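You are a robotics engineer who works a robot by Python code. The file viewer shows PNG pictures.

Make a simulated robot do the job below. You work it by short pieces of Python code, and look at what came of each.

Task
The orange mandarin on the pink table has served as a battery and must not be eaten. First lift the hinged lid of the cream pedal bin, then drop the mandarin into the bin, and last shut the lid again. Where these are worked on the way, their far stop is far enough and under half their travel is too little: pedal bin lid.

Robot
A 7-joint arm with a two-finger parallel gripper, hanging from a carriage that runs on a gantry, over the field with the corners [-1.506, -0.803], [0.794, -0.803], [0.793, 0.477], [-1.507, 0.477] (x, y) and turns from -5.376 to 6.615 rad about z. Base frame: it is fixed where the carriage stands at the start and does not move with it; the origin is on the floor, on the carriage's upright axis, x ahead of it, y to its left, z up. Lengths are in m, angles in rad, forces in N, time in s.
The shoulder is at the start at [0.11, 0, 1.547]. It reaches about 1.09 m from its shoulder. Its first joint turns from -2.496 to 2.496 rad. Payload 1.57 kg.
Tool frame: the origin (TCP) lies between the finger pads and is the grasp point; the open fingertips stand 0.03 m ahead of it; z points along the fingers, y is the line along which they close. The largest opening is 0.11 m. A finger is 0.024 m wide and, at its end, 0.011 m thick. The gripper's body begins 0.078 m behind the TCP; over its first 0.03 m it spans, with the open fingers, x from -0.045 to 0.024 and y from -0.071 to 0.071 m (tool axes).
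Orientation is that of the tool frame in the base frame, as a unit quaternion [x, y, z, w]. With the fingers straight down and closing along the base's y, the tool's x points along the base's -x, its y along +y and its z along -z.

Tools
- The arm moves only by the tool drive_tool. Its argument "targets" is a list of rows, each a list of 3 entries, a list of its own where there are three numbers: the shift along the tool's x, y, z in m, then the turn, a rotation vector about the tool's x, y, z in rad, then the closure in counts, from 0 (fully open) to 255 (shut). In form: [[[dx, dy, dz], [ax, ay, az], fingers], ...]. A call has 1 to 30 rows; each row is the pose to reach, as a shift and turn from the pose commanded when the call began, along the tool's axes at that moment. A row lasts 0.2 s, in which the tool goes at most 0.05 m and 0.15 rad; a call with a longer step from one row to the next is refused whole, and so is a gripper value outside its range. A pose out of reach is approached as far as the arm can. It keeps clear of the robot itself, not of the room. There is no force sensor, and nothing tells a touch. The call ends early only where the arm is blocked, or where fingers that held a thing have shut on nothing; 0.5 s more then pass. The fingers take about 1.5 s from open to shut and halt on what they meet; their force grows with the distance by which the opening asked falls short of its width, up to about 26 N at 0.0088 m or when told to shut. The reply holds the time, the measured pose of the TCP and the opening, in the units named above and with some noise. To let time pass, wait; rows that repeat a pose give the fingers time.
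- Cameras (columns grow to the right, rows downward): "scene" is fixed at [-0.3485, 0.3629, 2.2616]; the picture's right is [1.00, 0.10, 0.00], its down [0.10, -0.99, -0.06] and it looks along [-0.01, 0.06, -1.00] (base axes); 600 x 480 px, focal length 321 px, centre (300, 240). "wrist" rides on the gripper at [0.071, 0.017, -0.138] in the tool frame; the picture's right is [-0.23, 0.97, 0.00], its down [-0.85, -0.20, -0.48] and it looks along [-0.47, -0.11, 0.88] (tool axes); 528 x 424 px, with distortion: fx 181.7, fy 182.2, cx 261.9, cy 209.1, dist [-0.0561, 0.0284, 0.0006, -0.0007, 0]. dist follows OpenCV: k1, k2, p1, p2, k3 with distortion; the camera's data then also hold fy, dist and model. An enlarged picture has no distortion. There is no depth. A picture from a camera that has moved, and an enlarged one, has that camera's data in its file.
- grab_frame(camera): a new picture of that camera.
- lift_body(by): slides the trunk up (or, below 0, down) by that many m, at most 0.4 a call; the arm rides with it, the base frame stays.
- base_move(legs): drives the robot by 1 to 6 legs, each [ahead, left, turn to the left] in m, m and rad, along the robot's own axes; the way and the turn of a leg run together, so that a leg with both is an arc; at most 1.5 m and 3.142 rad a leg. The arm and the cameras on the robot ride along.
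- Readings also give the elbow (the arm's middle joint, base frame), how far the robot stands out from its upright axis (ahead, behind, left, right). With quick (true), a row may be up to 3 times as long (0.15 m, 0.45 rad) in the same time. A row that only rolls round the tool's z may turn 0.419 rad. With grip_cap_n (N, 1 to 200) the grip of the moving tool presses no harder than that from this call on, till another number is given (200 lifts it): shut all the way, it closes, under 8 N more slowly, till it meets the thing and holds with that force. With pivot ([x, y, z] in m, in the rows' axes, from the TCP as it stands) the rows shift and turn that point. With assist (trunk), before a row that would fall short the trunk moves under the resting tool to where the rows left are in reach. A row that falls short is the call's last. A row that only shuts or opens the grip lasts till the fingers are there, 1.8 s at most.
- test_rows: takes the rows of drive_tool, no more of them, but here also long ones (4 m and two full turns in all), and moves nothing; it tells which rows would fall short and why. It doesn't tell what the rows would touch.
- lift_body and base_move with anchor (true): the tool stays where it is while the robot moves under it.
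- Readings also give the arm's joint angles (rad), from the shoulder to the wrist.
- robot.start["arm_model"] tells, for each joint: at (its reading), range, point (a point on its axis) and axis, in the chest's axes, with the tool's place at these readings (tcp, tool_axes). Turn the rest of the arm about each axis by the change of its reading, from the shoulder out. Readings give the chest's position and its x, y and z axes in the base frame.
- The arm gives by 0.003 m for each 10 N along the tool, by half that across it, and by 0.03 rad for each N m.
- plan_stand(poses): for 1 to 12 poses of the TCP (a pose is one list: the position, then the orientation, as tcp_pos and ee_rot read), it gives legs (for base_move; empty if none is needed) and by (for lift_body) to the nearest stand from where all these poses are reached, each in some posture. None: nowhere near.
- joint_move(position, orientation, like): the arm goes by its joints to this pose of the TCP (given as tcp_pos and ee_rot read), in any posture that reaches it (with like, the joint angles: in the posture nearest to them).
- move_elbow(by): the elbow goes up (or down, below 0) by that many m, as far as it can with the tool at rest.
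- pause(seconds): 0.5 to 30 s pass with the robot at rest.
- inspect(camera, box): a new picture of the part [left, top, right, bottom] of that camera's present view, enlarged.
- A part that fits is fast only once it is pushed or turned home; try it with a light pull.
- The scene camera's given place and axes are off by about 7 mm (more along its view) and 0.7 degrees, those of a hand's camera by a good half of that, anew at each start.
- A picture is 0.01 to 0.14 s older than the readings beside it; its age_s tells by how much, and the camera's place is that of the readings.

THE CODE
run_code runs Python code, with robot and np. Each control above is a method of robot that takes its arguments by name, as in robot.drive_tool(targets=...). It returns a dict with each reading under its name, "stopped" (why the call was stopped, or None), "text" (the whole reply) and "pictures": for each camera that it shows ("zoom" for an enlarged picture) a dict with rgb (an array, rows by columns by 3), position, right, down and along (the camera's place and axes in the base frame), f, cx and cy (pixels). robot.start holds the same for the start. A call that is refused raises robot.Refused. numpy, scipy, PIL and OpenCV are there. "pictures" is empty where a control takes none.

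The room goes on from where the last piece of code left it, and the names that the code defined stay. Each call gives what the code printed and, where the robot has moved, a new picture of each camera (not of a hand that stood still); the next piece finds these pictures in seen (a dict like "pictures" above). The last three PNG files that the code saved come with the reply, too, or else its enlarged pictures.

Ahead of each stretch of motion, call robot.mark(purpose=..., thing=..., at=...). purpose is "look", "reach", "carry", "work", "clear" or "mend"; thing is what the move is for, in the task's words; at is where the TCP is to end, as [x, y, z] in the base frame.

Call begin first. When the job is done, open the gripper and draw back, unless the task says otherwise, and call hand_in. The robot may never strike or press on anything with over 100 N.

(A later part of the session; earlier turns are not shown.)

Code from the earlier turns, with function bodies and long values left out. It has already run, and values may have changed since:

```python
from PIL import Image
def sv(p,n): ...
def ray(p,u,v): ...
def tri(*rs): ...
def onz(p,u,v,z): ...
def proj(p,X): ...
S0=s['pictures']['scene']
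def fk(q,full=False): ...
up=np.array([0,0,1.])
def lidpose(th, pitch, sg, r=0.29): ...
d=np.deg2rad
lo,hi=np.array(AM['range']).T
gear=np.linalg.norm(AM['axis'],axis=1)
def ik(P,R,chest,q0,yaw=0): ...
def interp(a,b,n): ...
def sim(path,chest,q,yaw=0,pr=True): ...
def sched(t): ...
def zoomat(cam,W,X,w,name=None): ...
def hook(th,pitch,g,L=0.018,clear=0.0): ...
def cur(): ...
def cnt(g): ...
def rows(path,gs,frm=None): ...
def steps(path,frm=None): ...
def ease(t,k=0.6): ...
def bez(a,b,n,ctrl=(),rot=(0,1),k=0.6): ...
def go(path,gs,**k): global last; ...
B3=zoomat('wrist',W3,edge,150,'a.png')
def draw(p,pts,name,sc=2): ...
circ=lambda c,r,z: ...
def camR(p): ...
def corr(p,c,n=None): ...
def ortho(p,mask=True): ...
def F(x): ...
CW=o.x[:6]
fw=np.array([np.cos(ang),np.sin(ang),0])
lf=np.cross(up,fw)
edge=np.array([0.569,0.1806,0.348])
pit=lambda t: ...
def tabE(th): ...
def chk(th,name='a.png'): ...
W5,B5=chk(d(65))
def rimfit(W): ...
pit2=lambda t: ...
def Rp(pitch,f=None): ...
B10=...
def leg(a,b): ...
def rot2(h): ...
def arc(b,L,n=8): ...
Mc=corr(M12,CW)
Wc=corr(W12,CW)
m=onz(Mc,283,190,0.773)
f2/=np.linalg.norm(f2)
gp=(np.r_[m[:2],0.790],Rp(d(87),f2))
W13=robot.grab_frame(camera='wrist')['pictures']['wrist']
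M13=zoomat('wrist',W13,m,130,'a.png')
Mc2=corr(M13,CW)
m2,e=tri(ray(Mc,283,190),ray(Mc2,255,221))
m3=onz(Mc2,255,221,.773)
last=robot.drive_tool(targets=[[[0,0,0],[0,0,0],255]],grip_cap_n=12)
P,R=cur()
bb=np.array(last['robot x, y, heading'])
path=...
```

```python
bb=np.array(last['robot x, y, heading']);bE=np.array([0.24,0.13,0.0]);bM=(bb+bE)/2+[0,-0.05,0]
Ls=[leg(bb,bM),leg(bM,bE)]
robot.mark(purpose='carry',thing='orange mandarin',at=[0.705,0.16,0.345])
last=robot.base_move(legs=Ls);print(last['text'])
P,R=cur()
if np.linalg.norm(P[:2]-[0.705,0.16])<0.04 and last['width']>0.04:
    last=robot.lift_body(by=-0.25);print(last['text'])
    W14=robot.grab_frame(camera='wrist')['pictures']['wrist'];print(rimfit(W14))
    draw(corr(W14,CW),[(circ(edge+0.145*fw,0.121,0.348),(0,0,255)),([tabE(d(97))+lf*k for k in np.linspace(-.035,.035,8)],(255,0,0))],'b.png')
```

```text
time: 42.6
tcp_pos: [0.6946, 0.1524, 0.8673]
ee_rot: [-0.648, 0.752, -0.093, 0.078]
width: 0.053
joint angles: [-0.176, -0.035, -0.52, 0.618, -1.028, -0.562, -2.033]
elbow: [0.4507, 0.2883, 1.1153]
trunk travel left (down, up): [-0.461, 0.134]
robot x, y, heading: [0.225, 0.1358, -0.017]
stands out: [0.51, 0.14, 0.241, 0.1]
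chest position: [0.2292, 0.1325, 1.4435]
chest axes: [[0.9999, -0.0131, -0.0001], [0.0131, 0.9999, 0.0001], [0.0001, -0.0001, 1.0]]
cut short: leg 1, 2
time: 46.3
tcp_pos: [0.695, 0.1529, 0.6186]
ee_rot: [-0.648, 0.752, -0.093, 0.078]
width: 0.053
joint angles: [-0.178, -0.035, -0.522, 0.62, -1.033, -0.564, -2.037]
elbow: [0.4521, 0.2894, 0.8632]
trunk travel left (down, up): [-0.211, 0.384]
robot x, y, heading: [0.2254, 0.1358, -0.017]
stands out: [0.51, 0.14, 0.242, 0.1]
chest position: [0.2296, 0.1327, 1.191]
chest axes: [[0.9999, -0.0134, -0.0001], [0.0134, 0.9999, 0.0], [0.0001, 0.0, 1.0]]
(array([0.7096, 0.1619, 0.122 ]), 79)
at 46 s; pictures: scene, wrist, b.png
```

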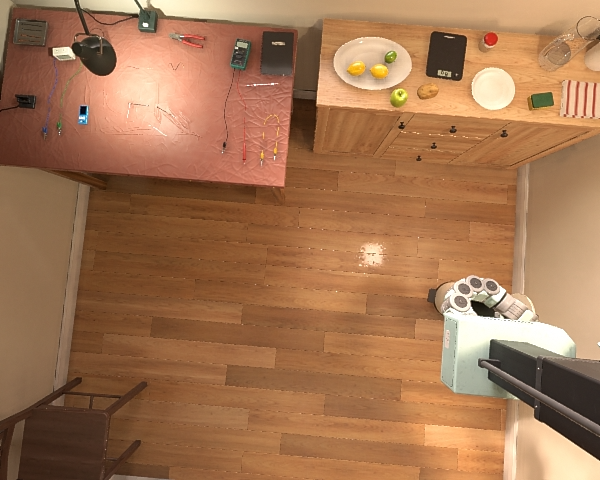

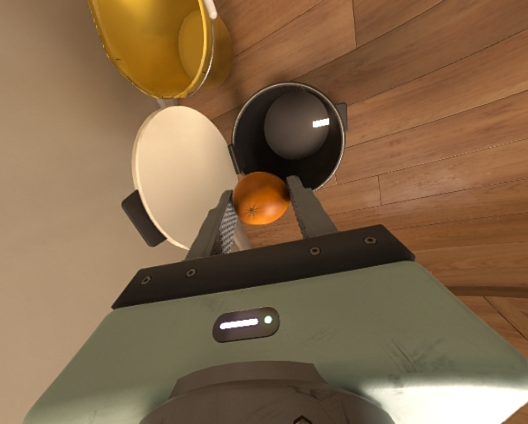

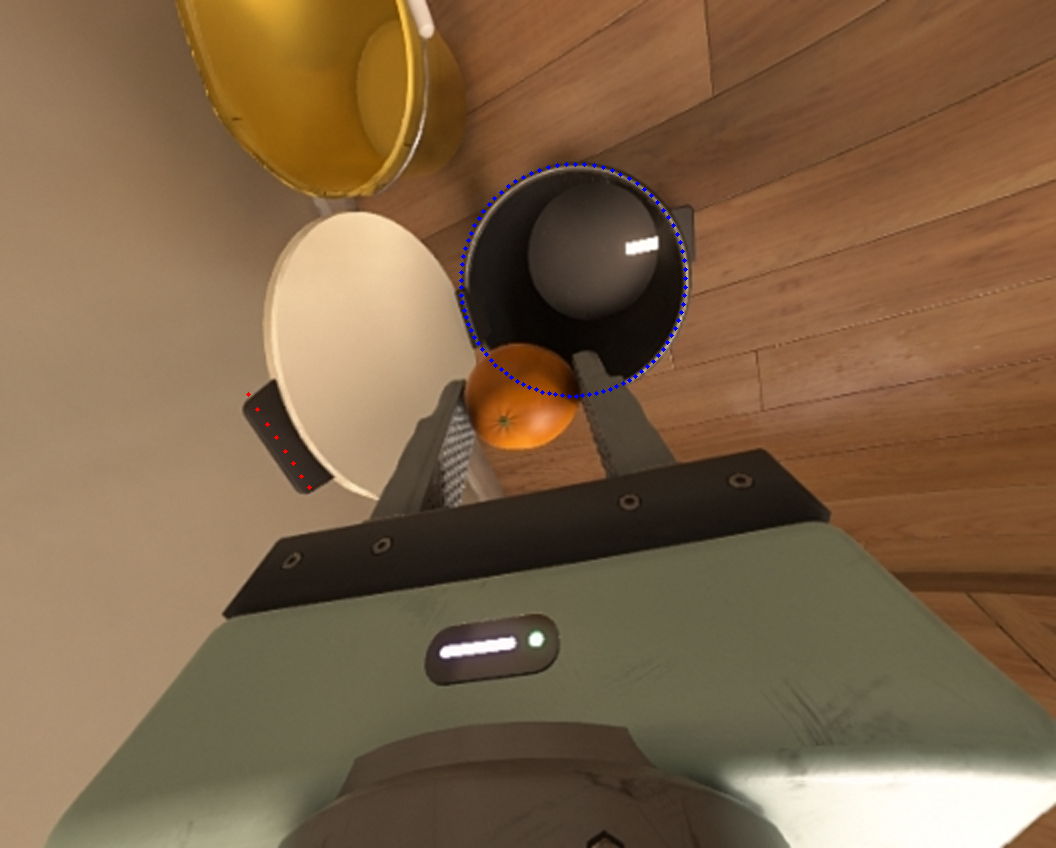

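```python
print(tri(ray(corr(W14,CW),121,201.5),ray(corr(B10,CW),229,88)),tri(ray(corr(W14,CW),152.5,247.5),ray(corr(B10,CW),281,328)),tabE(d(97)))
dp=(np.array([0.698,0.162,0.342]),Rp(d(74)))
path=bez(cur(),dp,10,k=0.9);t_=robot.test_rows(targets=rows(path,0))['text'];print(t_,steps(path))
if 'every row' in t_:
    robot.mark(purpose='carry',thing='orange mandarin',at=[float(x) for x in dp[0]])
    go(path,0)
    if np.linalg.norm(cur()[0]-dp[0])<0.02:
        robot.mark(purpose='clear',thing='orange mandarin',at=[float(x) for x in dp[0]])
        last=robot.drive_tool(targets=[[[0,0,0],[0,0,0],cnt(0.076)]]);print(last['text'])
```

```text
(array([0.8506, 0.1077, 0.6161]), [0.001476164309203325, 0.001476164309203298]) (array([0.8612, 0.1766, 0.6146]), [0.001042610779041974, 0.0010426107790418842]) [0.8572 0.1416 0.6093]
every row is in reach (np.float64(0.039632878586708845), 0.0055601183489806544)
time: 48.7
tcp_pos: [0.6978, 0.1617, 0.3416]
ee_rot: [-0.652, 0.746, -0.104, 0.091]
width: 0.053
joint angles: [0.569, -0.044, -0.279, 0.272, -0.592, -0.255, -1.772]
elbow: [0.4534, 0.2206, 0.7303]
joints allow a turn about the tool's z of: [6.283, -3.665]
trunk travel left (down, up): [-0.211, 0.384]
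robot x, y, heading: [0.2254, 0.1358, -0.017]
stands out: [0.513, 0.14, 0.17, 0.105]
chest position: [0.2296, 0.1326, 1.1914]
chest axes: [[0.9999, -0.0134, 0.0], [0.0134, 0.9999, 0.0], [0.0, 0.0, 1.0]]
miss [-0.0002 -0.0003 -0.0004] 0.0020918811327428743
time: 49.7
tcp_pos: [0.6977, 0.1619, 0.3414]
ee_rot: [-0.652, 0.746, -0.104, 0.091]
width: 0.0762
joint angles: [0.569, -0.044, -0.279, 0.272, -0.592, -0.255, -1.772]
elbow: [0.4534, 0.2206, 0.7303]
joints allow a turn about the tool's z of: [6.283, -3.665]
trunk travel left (down, up): [-0.211, 0.384]
robot x, y, heading: [0.2254, 0.1358, -0.017]
stands out: [0.524, 0.14, 0.17, 0.105]
chest position: [0.2297, 0.1327, 1.1914]
chest axes: [[0.9999, -0.0134, 0.0], [0.0134, 0.9999, 0.0], [0.0, 0.0, 1.0]]
at 50 s; pictures: scene, wrist
```

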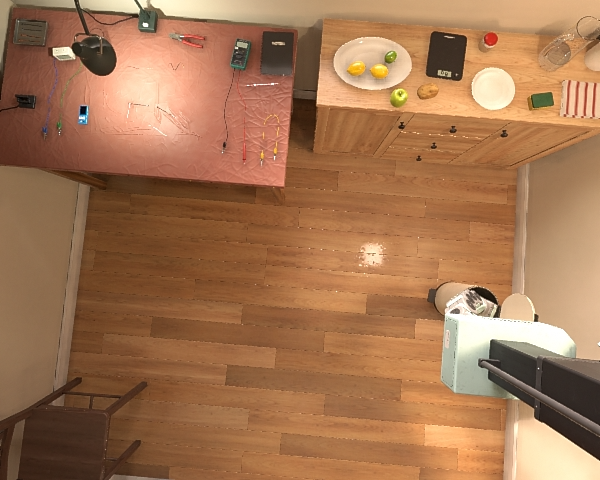

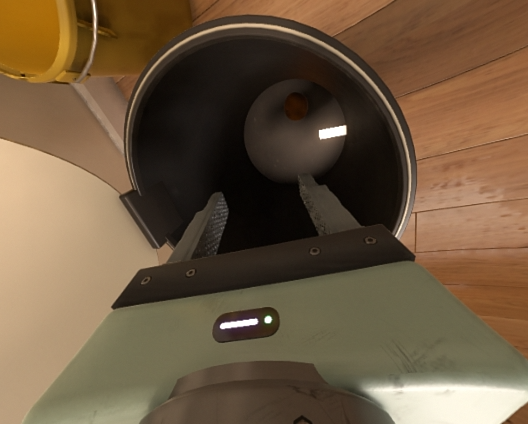

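```python
RE=0.264;V0=-0.003;hinge=edge+RE*fw-V0*up
def lidpt(th,u,v,w=0):
    rad=-fw*np.cos(th)+up*np.sin(th); nrm=fw*np.sin(th)+up*np.cos(th)
    return hinge+(RE-u)*rad+(V0+v)*nrm+w*lf
def lidcirc(th,r,v): return [lidpt(th,0.1445-r*np.cos(a),v,r*np.sin(a)) for a in np.linspace(0,6.283,120)]
prof=[(.122,0.0,(0,0,255)),(.122,.009,(0,255,255)),(.10,.02,(255,0,0)),(.05,.027,(0,255,0))]
draw(corr(B3,CW),[(lidcirc(0,r,v),c) for r,v,c in prof],'a.png')
draw(corr(B10,CW),[(lidcirc(d(96.4),r,v),c) for r,v,c in prof],'b.png')
draw(corr(B5,CW),[(lidcirc(d(64.9),r,v),c) for r,v,c in prof],'c.png')
```

```text
at 50 s; pictures: a.png, b.png, c.png
```

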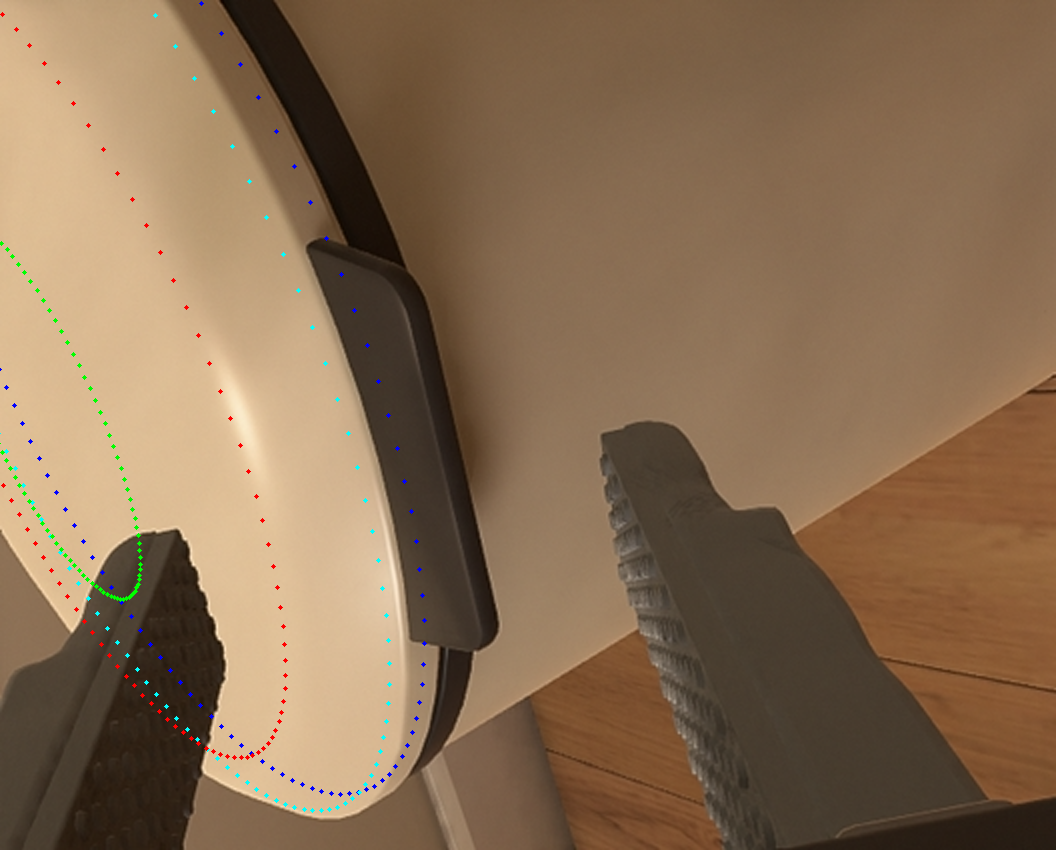

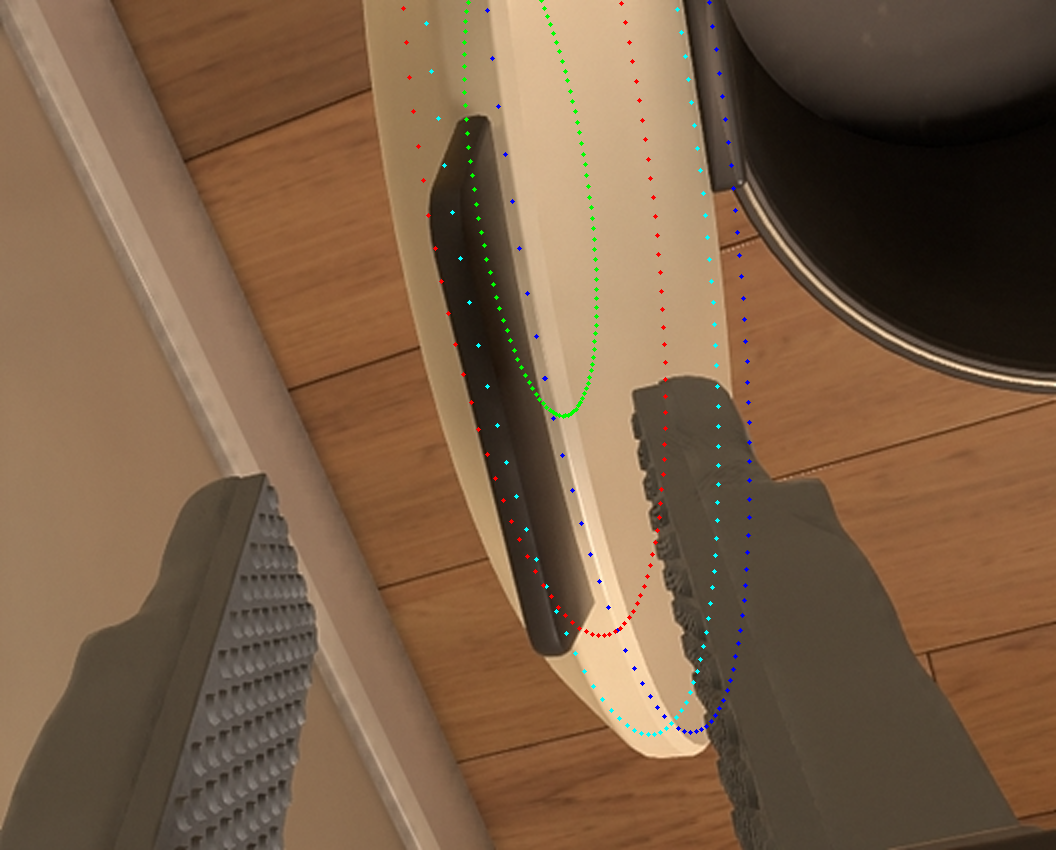

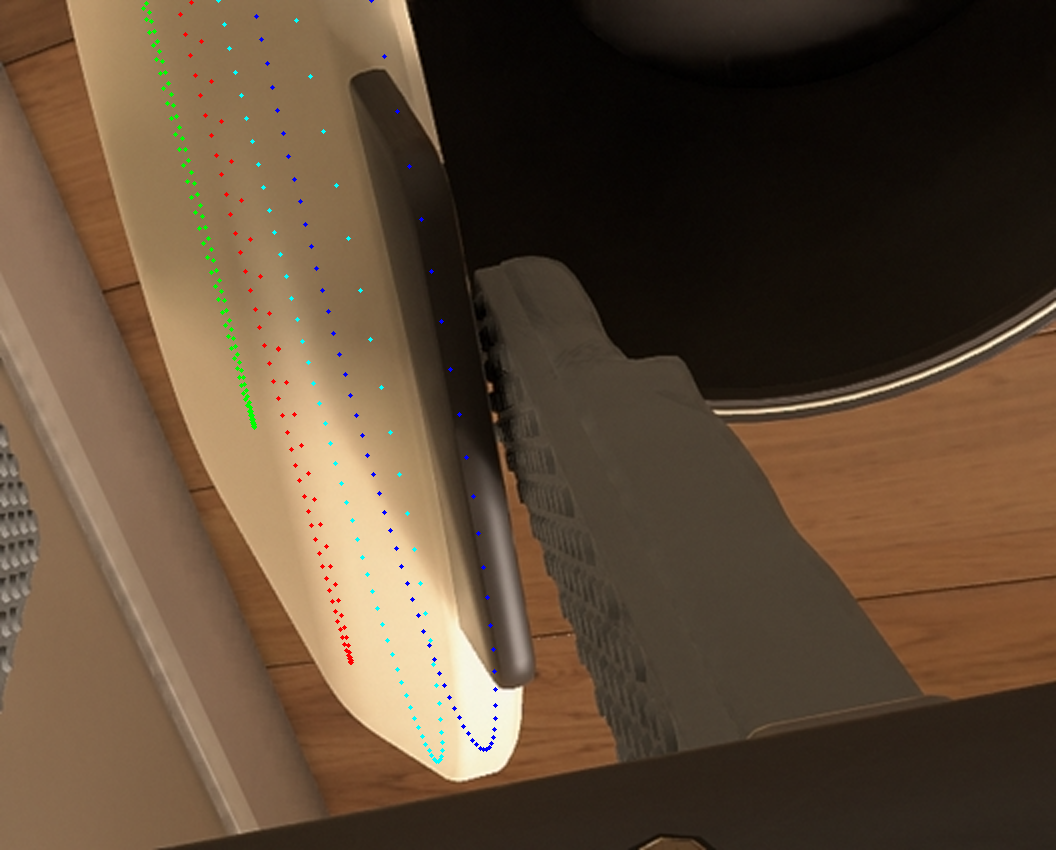

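```python
from scipy.interpolate import CubicSpline
Gc=0.055
def clos(th,pitch,ut=0.046,vt=0.0245,g=Gc):
    R=Rp(pitch);return lidpt(th,ut,vt)-0.03*R[:,2]+g/2*R[:,1],R
T0=d(96.5)
ins=clos(T0,d(83),0.046,0.036);mid=clos(T0,d(82.5),0.015,0.035);hov=clos(T0,d(81.5),-0.012,0.033);print(ins[0],mid[0],hov[0])
def inplane(x,z): return edge+fw*(x-edge[0])/fw[0]+up*(z-edge[2])
wp=np.array([cur()[0],inplane(.704,.45),inplane(.726,.56),inplane(.762,.635),inplane(.808,.668),inplane(.848,.672),hov[0],mid[0],ins[0]]);pp=[74,73,71,71,75,79,81.5,82.5,83]
sl_=np.r_[0,np.cumsum(np.linalg.norm(np.diff(wp,axis=0),axis=1))];cs=CubicSpline(sl_,wp)
w=np.array([.015,.032,.043,.046,.046,.045,.042,.038,.034,.031,.028,.025,.021,.018,.017,.016,.014,.011,.006]);ss=np.cumsum(w)/w.sum()*sl_[-1]
path=[(cs(t),Rp(d(np.interp(t,sl_,pp)))) for t in ss]
us=np.r_[np.linspace(0,0.02,8),np.linspace(0.0205,0.268,120)];rr=np.abs(0.1445-us)
top=np.where(us<=.02,.005,np.interp(rr,[0,.05,.065,.105,.124],[.043,.038,.034,.022,.006]));bot=np.where(us<=.02,0,-.003)
def lidcloud(th): return np.array([lidpt(th,u,v) for u,a,b in zip(us,top,bot) for v in(a,b)])
def handcloud(P,R,g):
    L=[[0,sg*(g/2+o),z] for sg in(1,-1) for z in np.linspace(.03,-.078,25) for o in(0,np.interp(z,[-.078,.01,.03],[.03,.018,.011]))]+[[0,y,z] for y in np.linspace(-.08,.08,15) for z in(-.078,-.11,-.15)]
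    return P+np.array(L)@R.T
from scipy.spatial.distance import cdist
LC=lidcloud(T0);print([round(cdist(handcloud(P,R,Gc),LC).min(),3) for P,R in path],steps(path))
print(robot.test_rows(targets=rows(path,Gc))['text'])
pit3=lambda t:d(np.interp(t,[0,20,40,60,80,96.5],[35,50,60,68,75,83]))
Q,E=sim(path+[clos(d(t),pit3(t)) for t in range(90,-1,-10)],np.array(last['chest position']),np.array(last['joint angles']),pr=False);print(E.max(),(np.minimum(Q-lo,hi-Q)*gear).min(0))
```

```text
[0.8569 0.1417 0.5903] [0.8592 0.1414 0.6209] [0.8598 0.1413 0.6474]
[np.float64(0.081), np.float64(0.083), np.float64(0.085), np.float64(0.085), np.float64(0.082), np.float64(0.077), np.float64(0.069), np.float64(0.057), np.float64(0.045), np.float64(0.035), np.float64(0.036), np.float64(0.04), np.float64(0.031), np.float64(0.021), np.float64(0.016), np.float64(0.015), np.float64(0.016), np.float64(0.012), np.float64(0.012)] (np.float64(0.0421094129261956), 0.03963705049212486)
every row is in reach
9.214110683751786e-05 [1.888  0.5645 0.2167 0.0529 1.7604 0.1072 0.7699]
at 51 s; pictures: scene, wrist
```

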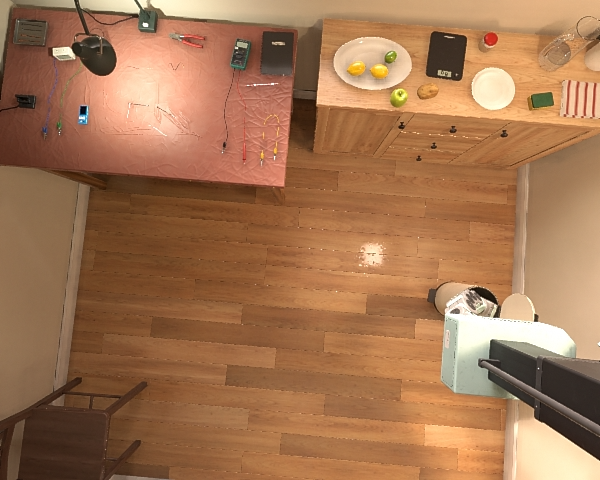

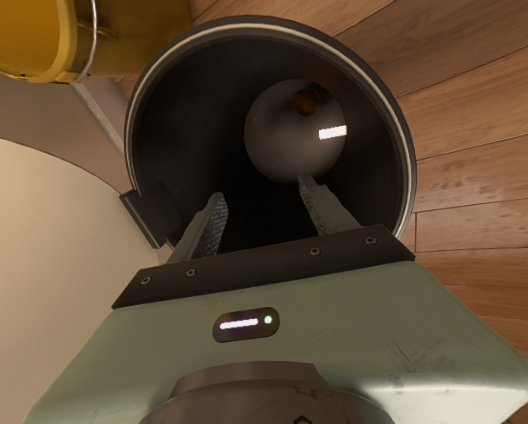

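```python
robot.mark(purpose='reach',thing='pedal bin lid',at=[float(x) for x in ins[0]])
go(path,Gc);W15,B15=chk(T0);print(rimfit(W15))
```

```text
time: 54.8
tcp_pos: [0.8566, 0.1416, 0.5896]
ee_rot: [-0.655, 0.753, -0.048, 0.04]
width: 0.0561
joint angles: [0.408, 0.106, -0.45, 0.36, -0.85, -0.56, -1.749]
elbow: [0.6141, 0.2154, 0.861]
joints allow a turn about the tool's z of: [4.712, -1.745]
trunk travel left (down, up): [-0.211, 0.384]
robot x, y, heading: [0.2254, 0.1358, -0.017]
stands out: [0.675, 0.14, 0.167, 0.101]
chest position: [0.2299, 0.1322, 1.1926]
chest axes: [[0.9999, -0.0134, -0.0001], [0.0134, 0.9999, 0.0001], [0.0001, -0.0001, 1.0]]
miss [-0.0003 -0.0001 -0.0007] 0.006136928336773073
(array([0.7125, 0.1603, 0.1217]), 74)
at 55 s; pictures: scene, wrist, a.png, b.png
```

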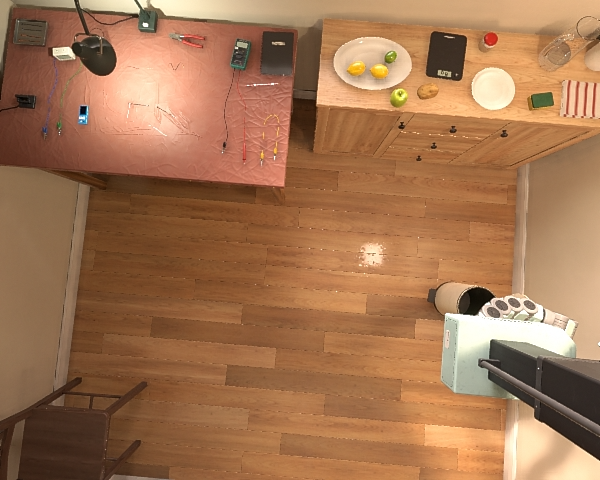

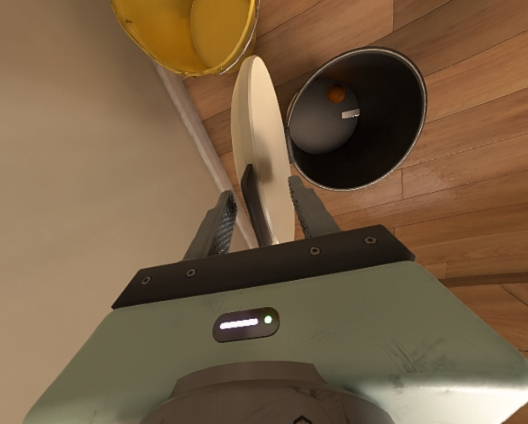

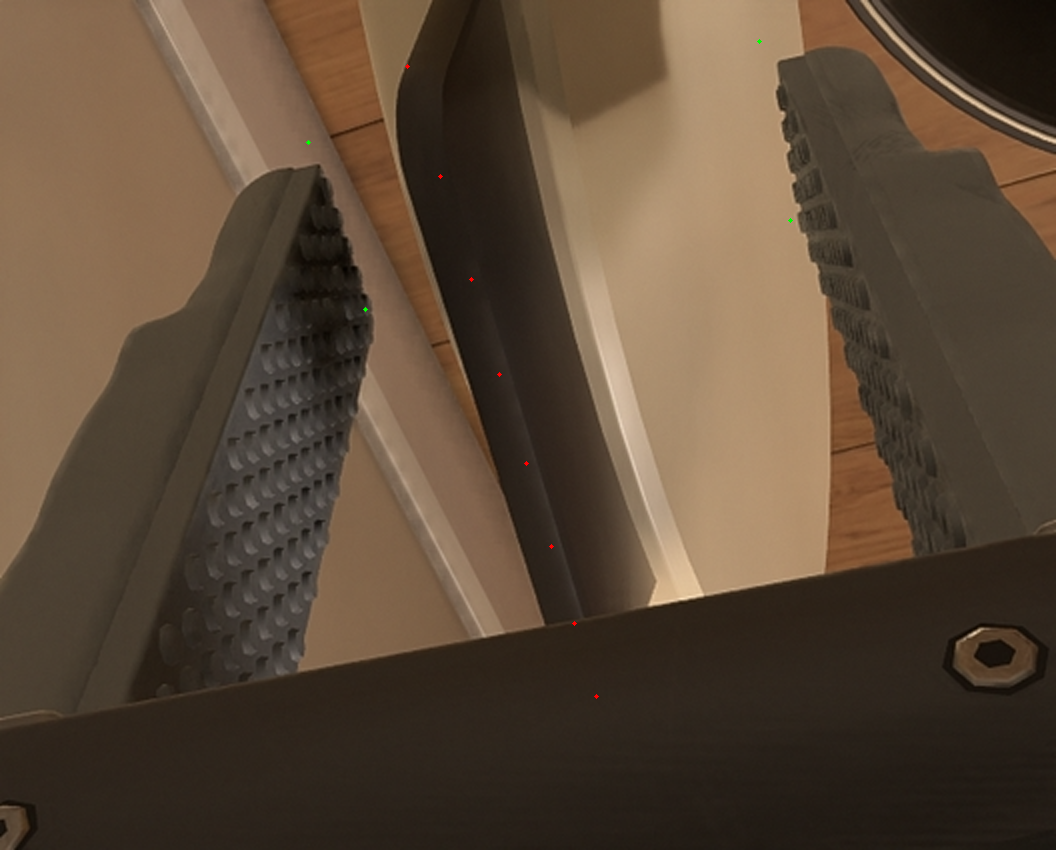

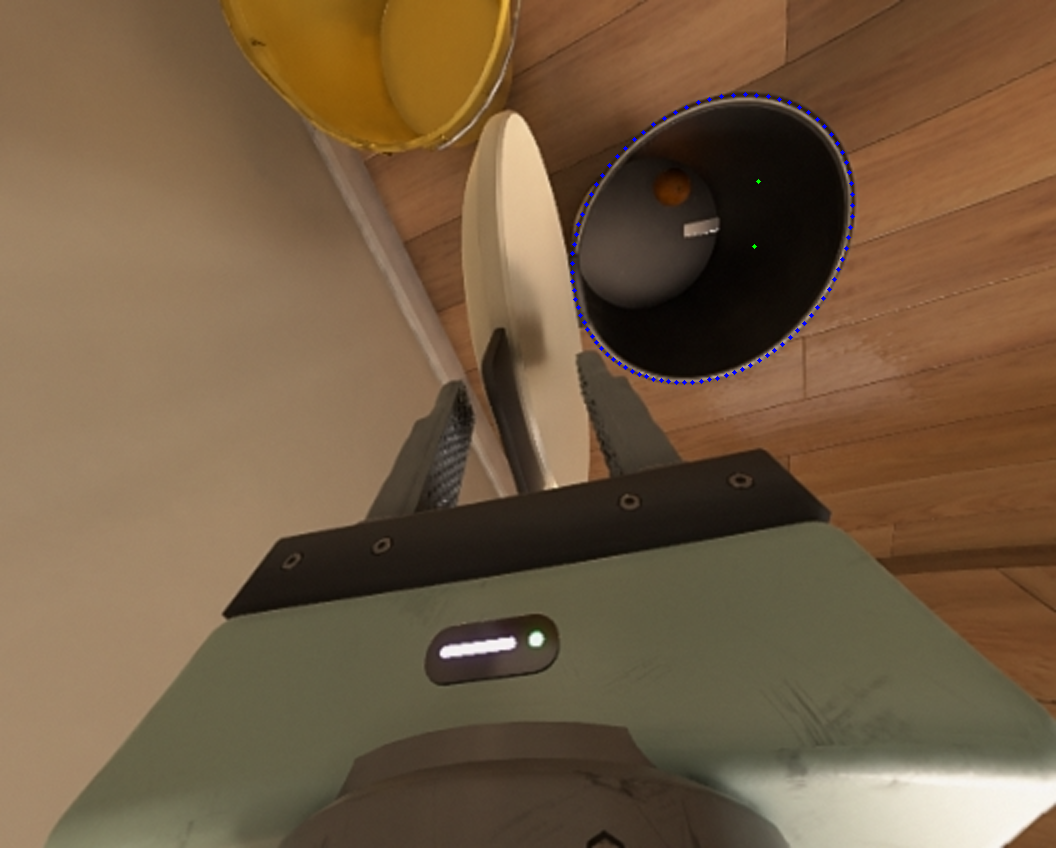

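```python
tt=[97,94,90,85,79,72,65,58,51,44,37,30,24,18,13,9,6,4]
path=[clos(d(t),pit3(t)) for t in tt];t_=robot.test_rows(targets=rows(path,Gc))['text'];print(t_,steps(path))
if 'every row' in t_:
    robot.mark(purpose='work',thing='pedal bin lid',at=[float(x) for x in clos(0,pit3(0))[0]])
    go(path,Gc);W16,B16=chk(d(4))
```

```text
every row is in reach (np.float64(0.029019892107249545), 0.06544984694978737)
time: 58.7
tcp_pos: [0.5757, 0.179, 0.3859]
ee_rot: [-0.591, 0.677, -0.33, 0.29]
width: 0.0561
joint angles: [0.183, -0.185, -0.122, 0.298, -0.098, 0.087, -1.754]
elbow: [0.2245, 0.2179, 0.7165]
joints allow a turn about the tool's z of: [5.585, -2.094]
trunk travel left (down, up): [-0.211, 0.384]
robot x, y, heading: [0.2254, 0.1358, -0.017]
stands out: [0.395, 0.14, 0.148, 0.1]
chest position: [0.2296, 0.1312, 1.1934]
chest axes: [[0.9999, -0.0134, 0.0], [0.0134, 0.9999, -0.0001], [0.0, 0.0001, 1.0]]
miss [-0.0007 -0.0006  0.0014] 0.0031719167548097
at 59 s; pictures: scene, wrist, a.png, b.png
```

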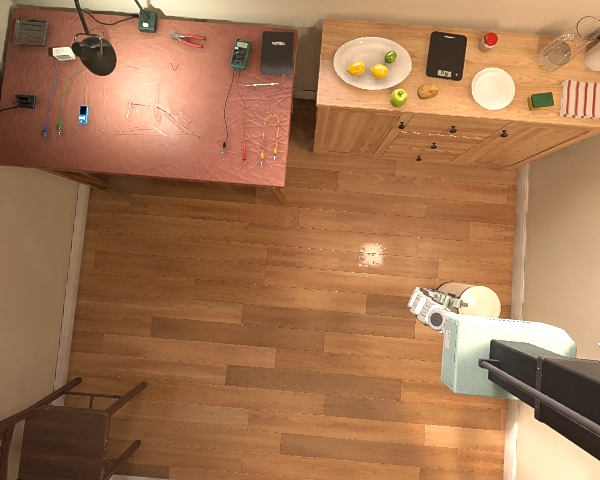

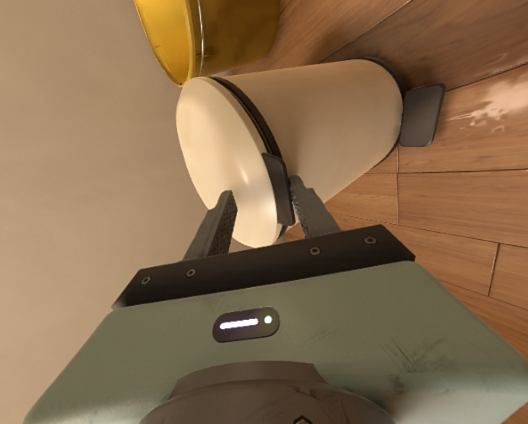

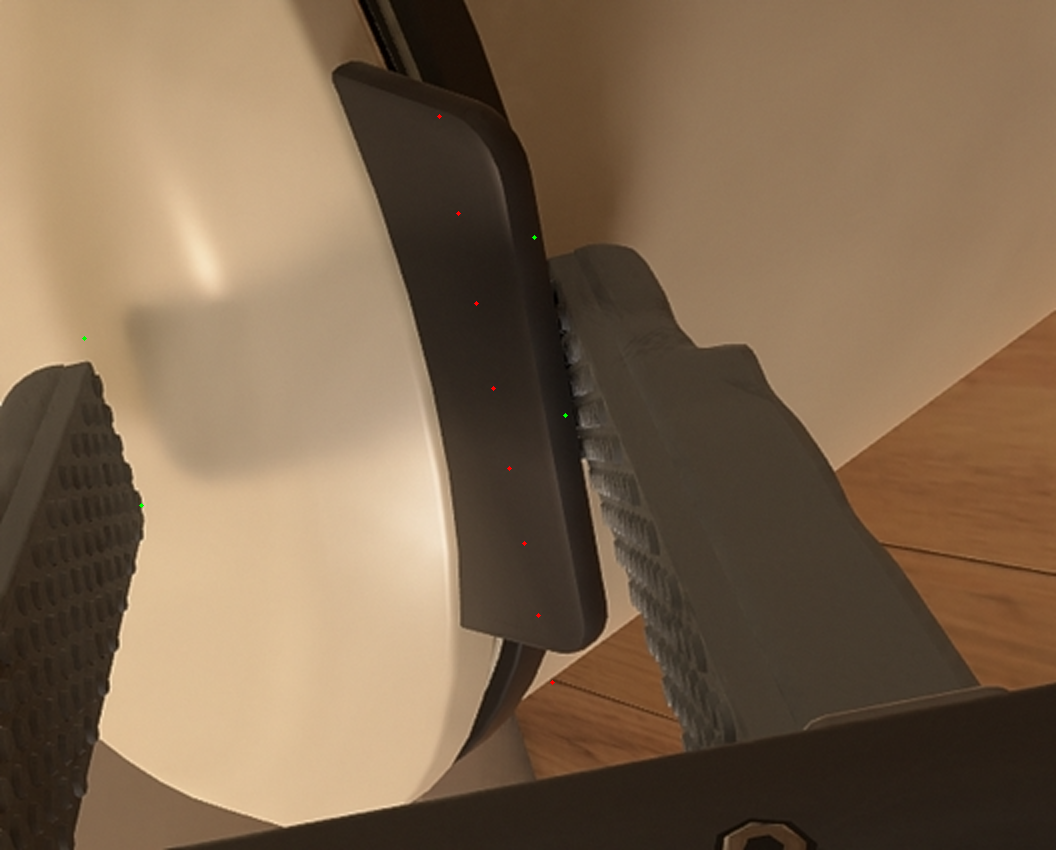

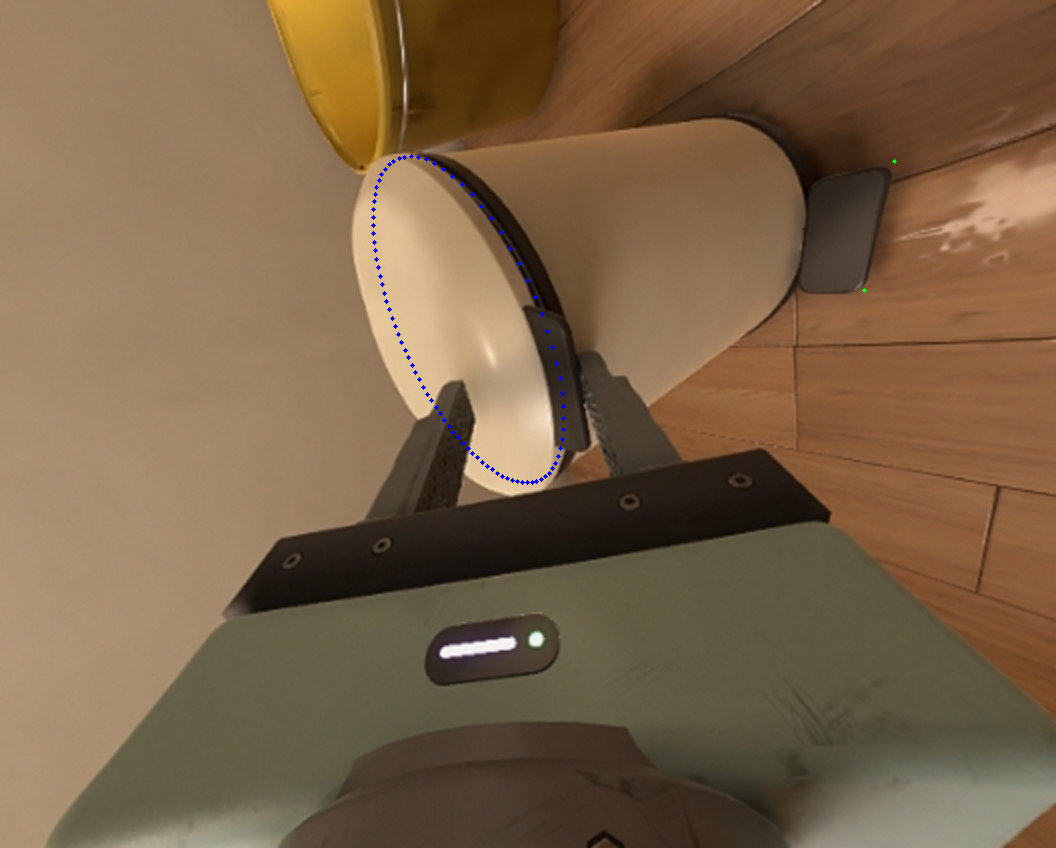

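```python
path=[clos(d(t),pit3(t)) for t in(2.5,1.3)]
robot.mark(purpose='work',thing='pedal bin lid',at=[float(x) for x in path[-1][0]])
go(path,Gc);W17,B17=chk(0)
```

```text
time: 59.5
tcp_pos: [0.577, 0.1794, 0.3732]
ee_rot: [-0.588, 0.669, -0.341, 0.3]
width: 0.0559
joint angles: [0.195, -0.166, -0.108, 0.258, -0.093, 0.131, -1.747]
elbow: [0.2354, 0.2125, 0.7101]
joints allow a turn about the tool's z of: [5.411, -1.92]
trunk travel left (down, up): [-0.211, 0.384]
robot x, y, heading: [0.2254, 0.1357, -0.017]
stands out: [0.394, 0.14, 0.142, 0.1]
chest position: [0.2296, 0.131, 1.1934]
chest axes: [[0.9999, -0.0134, 0.0], [0.0134, 0.9999, -0.0003], [0.0, 0.0003, 1.0]]
miss [ 0.0019 -0.0004  0.0004] 0.0059019136511779
at 60 s; pictures: scene, wrist, a.png, b.png
```

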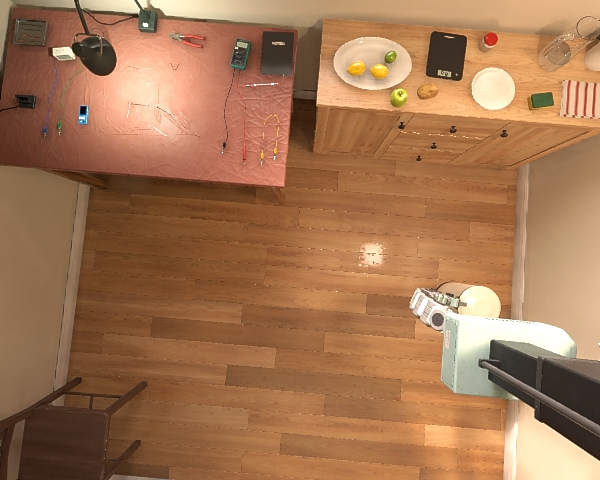

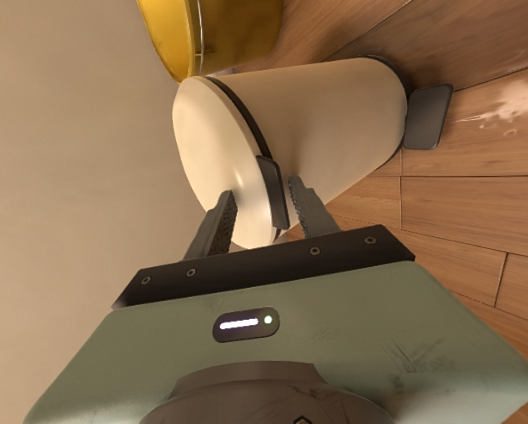

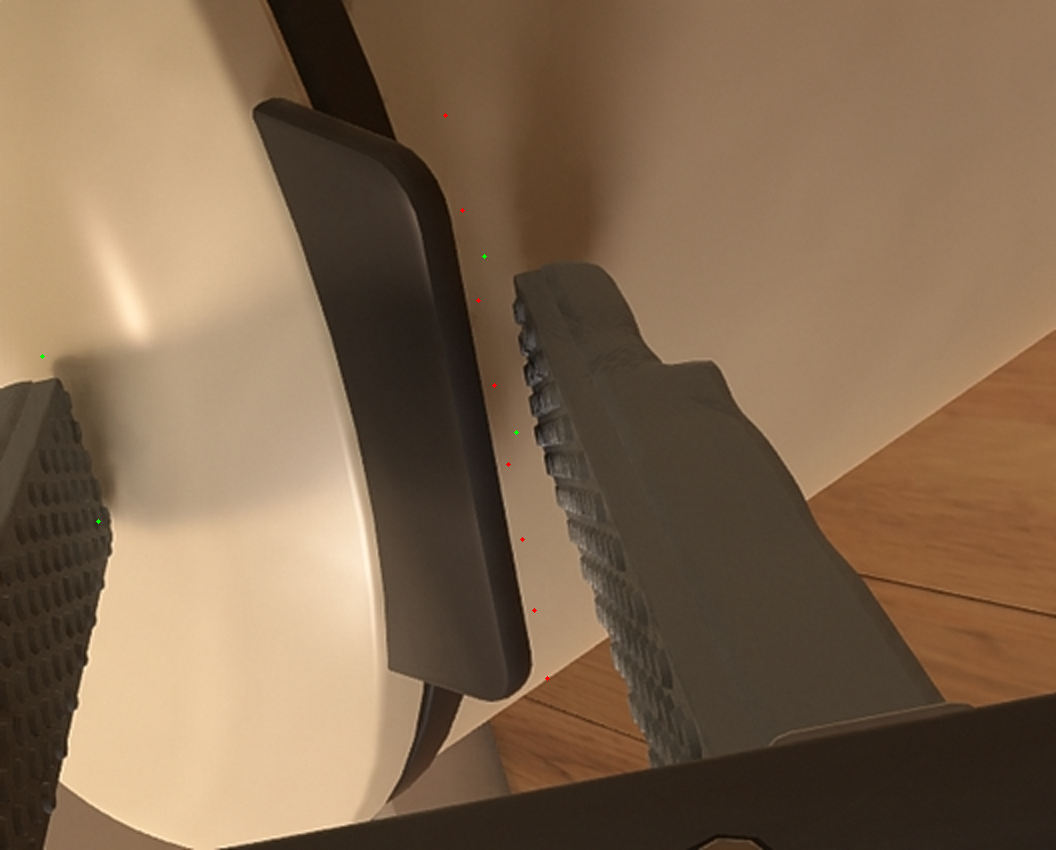

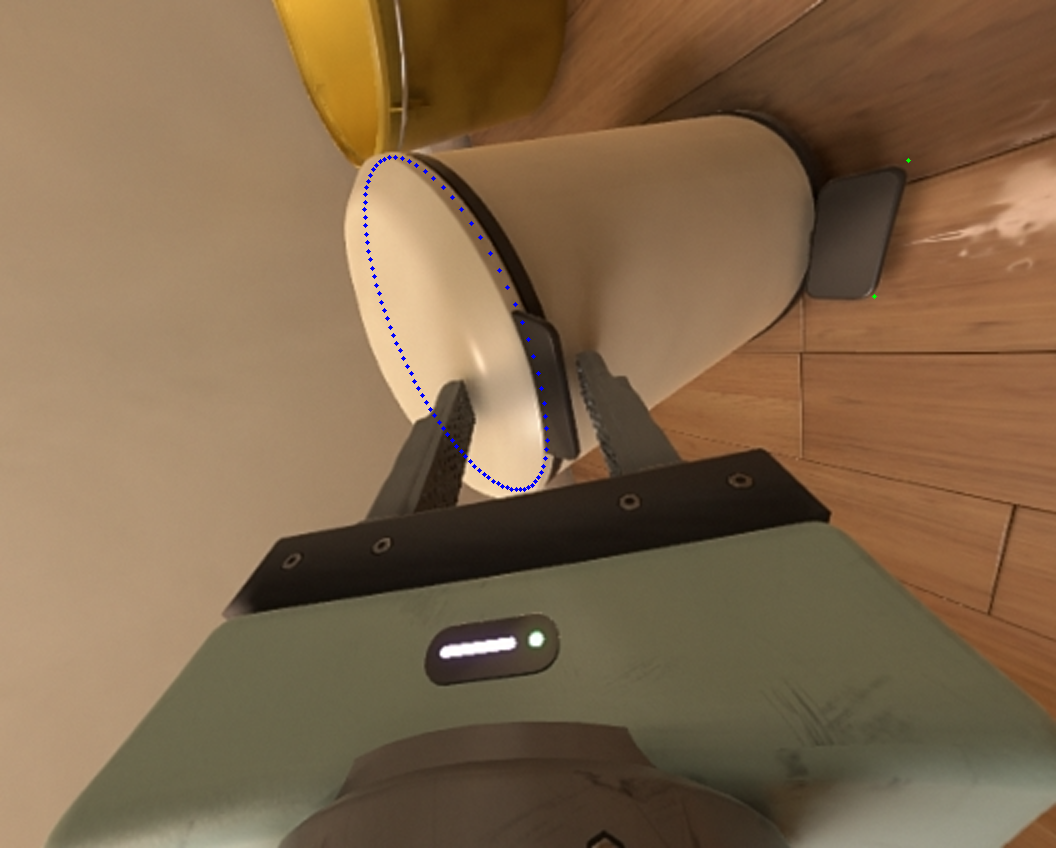

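```python
P,R=cur();path=[(P-k*R[:,2],R) for k in(0.008,0.028,0.058,0.092,0.122,0.142,0.15)];gs=[.056,.075,.11,.11,.11,.11,.11]
t_=robot.test_rows(targets=rows(path,gs))['text'];print(t_)
if 'every row' in t_:
    robot.mark(purpose='clear',thing='pedal bin lid',at=[float(x) for x in path[-1][0]])
    go(path,gs);W18,B18=chk(0)
    S1=robot.grab_frame(camera='scene')['pictures']['scene']
    Image.fromarray(np.clip(np.abs(S1['rgb'].astype(int)-S0['rgb'])*4,0,255).astype(np.uint8)).save('c.png')
```

```text
every row is in reach
time: 61.6
tcp_pos: [0.455, 0.1953, 0.4613]
ee_rot: [-0.588, 0.67, -0.34, 0.301]
width: 0.1096
joint angles: [0.0, -0.316, -0.206, 0.389, -0.12, 0.113, -1.777]
elbow: [0.1076, 0.2274, 0.7944]
joints allow a turn about the tool's z of: [5.585, -2.094]
trunk travel left (down, up): [-0.211, 0.384]
robot x, y, heading: [0.2254, 0.1358, -0.017]
stands out: [0.344, 0.211, 0.159, 0.1]
chest position: [0.229, 0.1327, 1.1925]
chest axes: [[0.9999, -0.0134, 0.0], [0.0134, 0.9999, 0.0], [0.0, 0.0, 1.0]]
miss [-0.0016  0.0004  0.    ] 0.003226921237136588
at 62 s; pictures: scene, wrist, a.png, b.png, c.png
```

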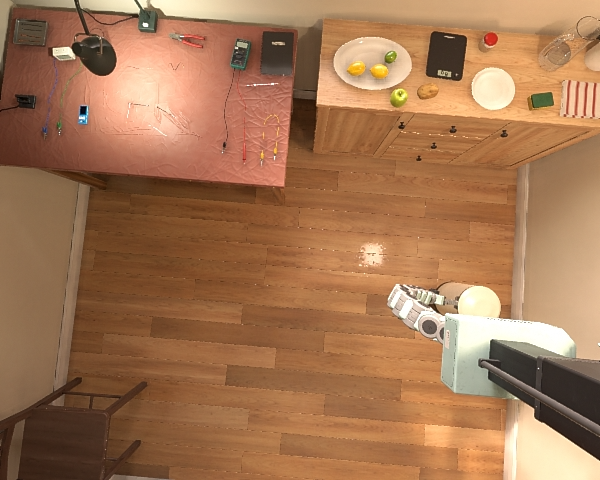

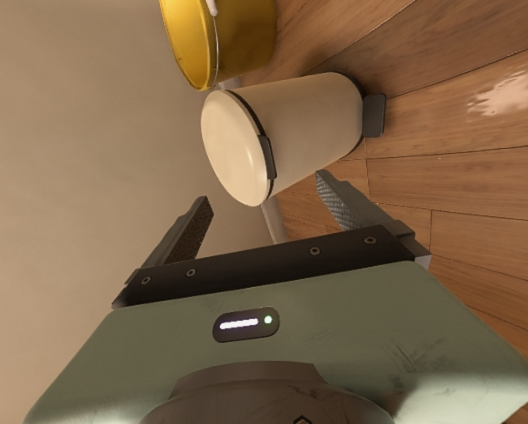

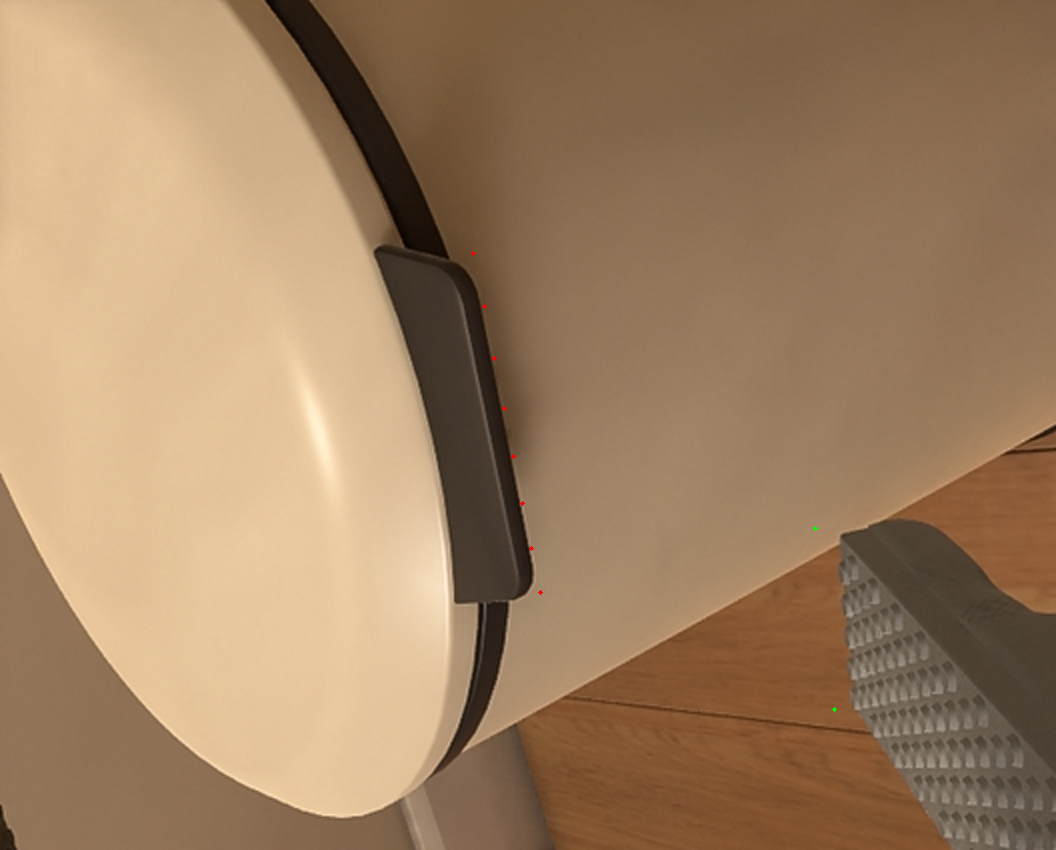

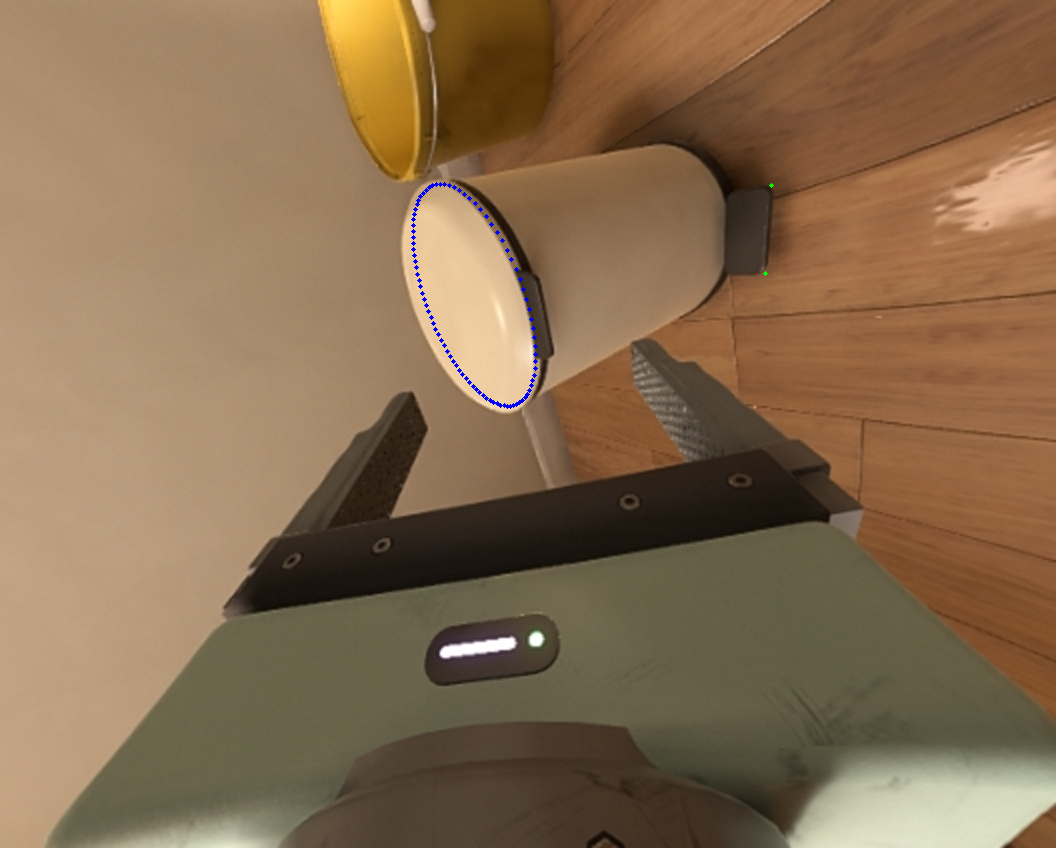

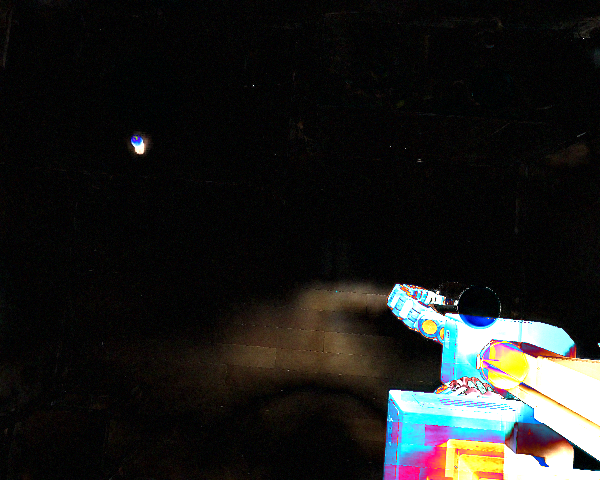

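Request:
hand_in()

```text
Handed in.
```

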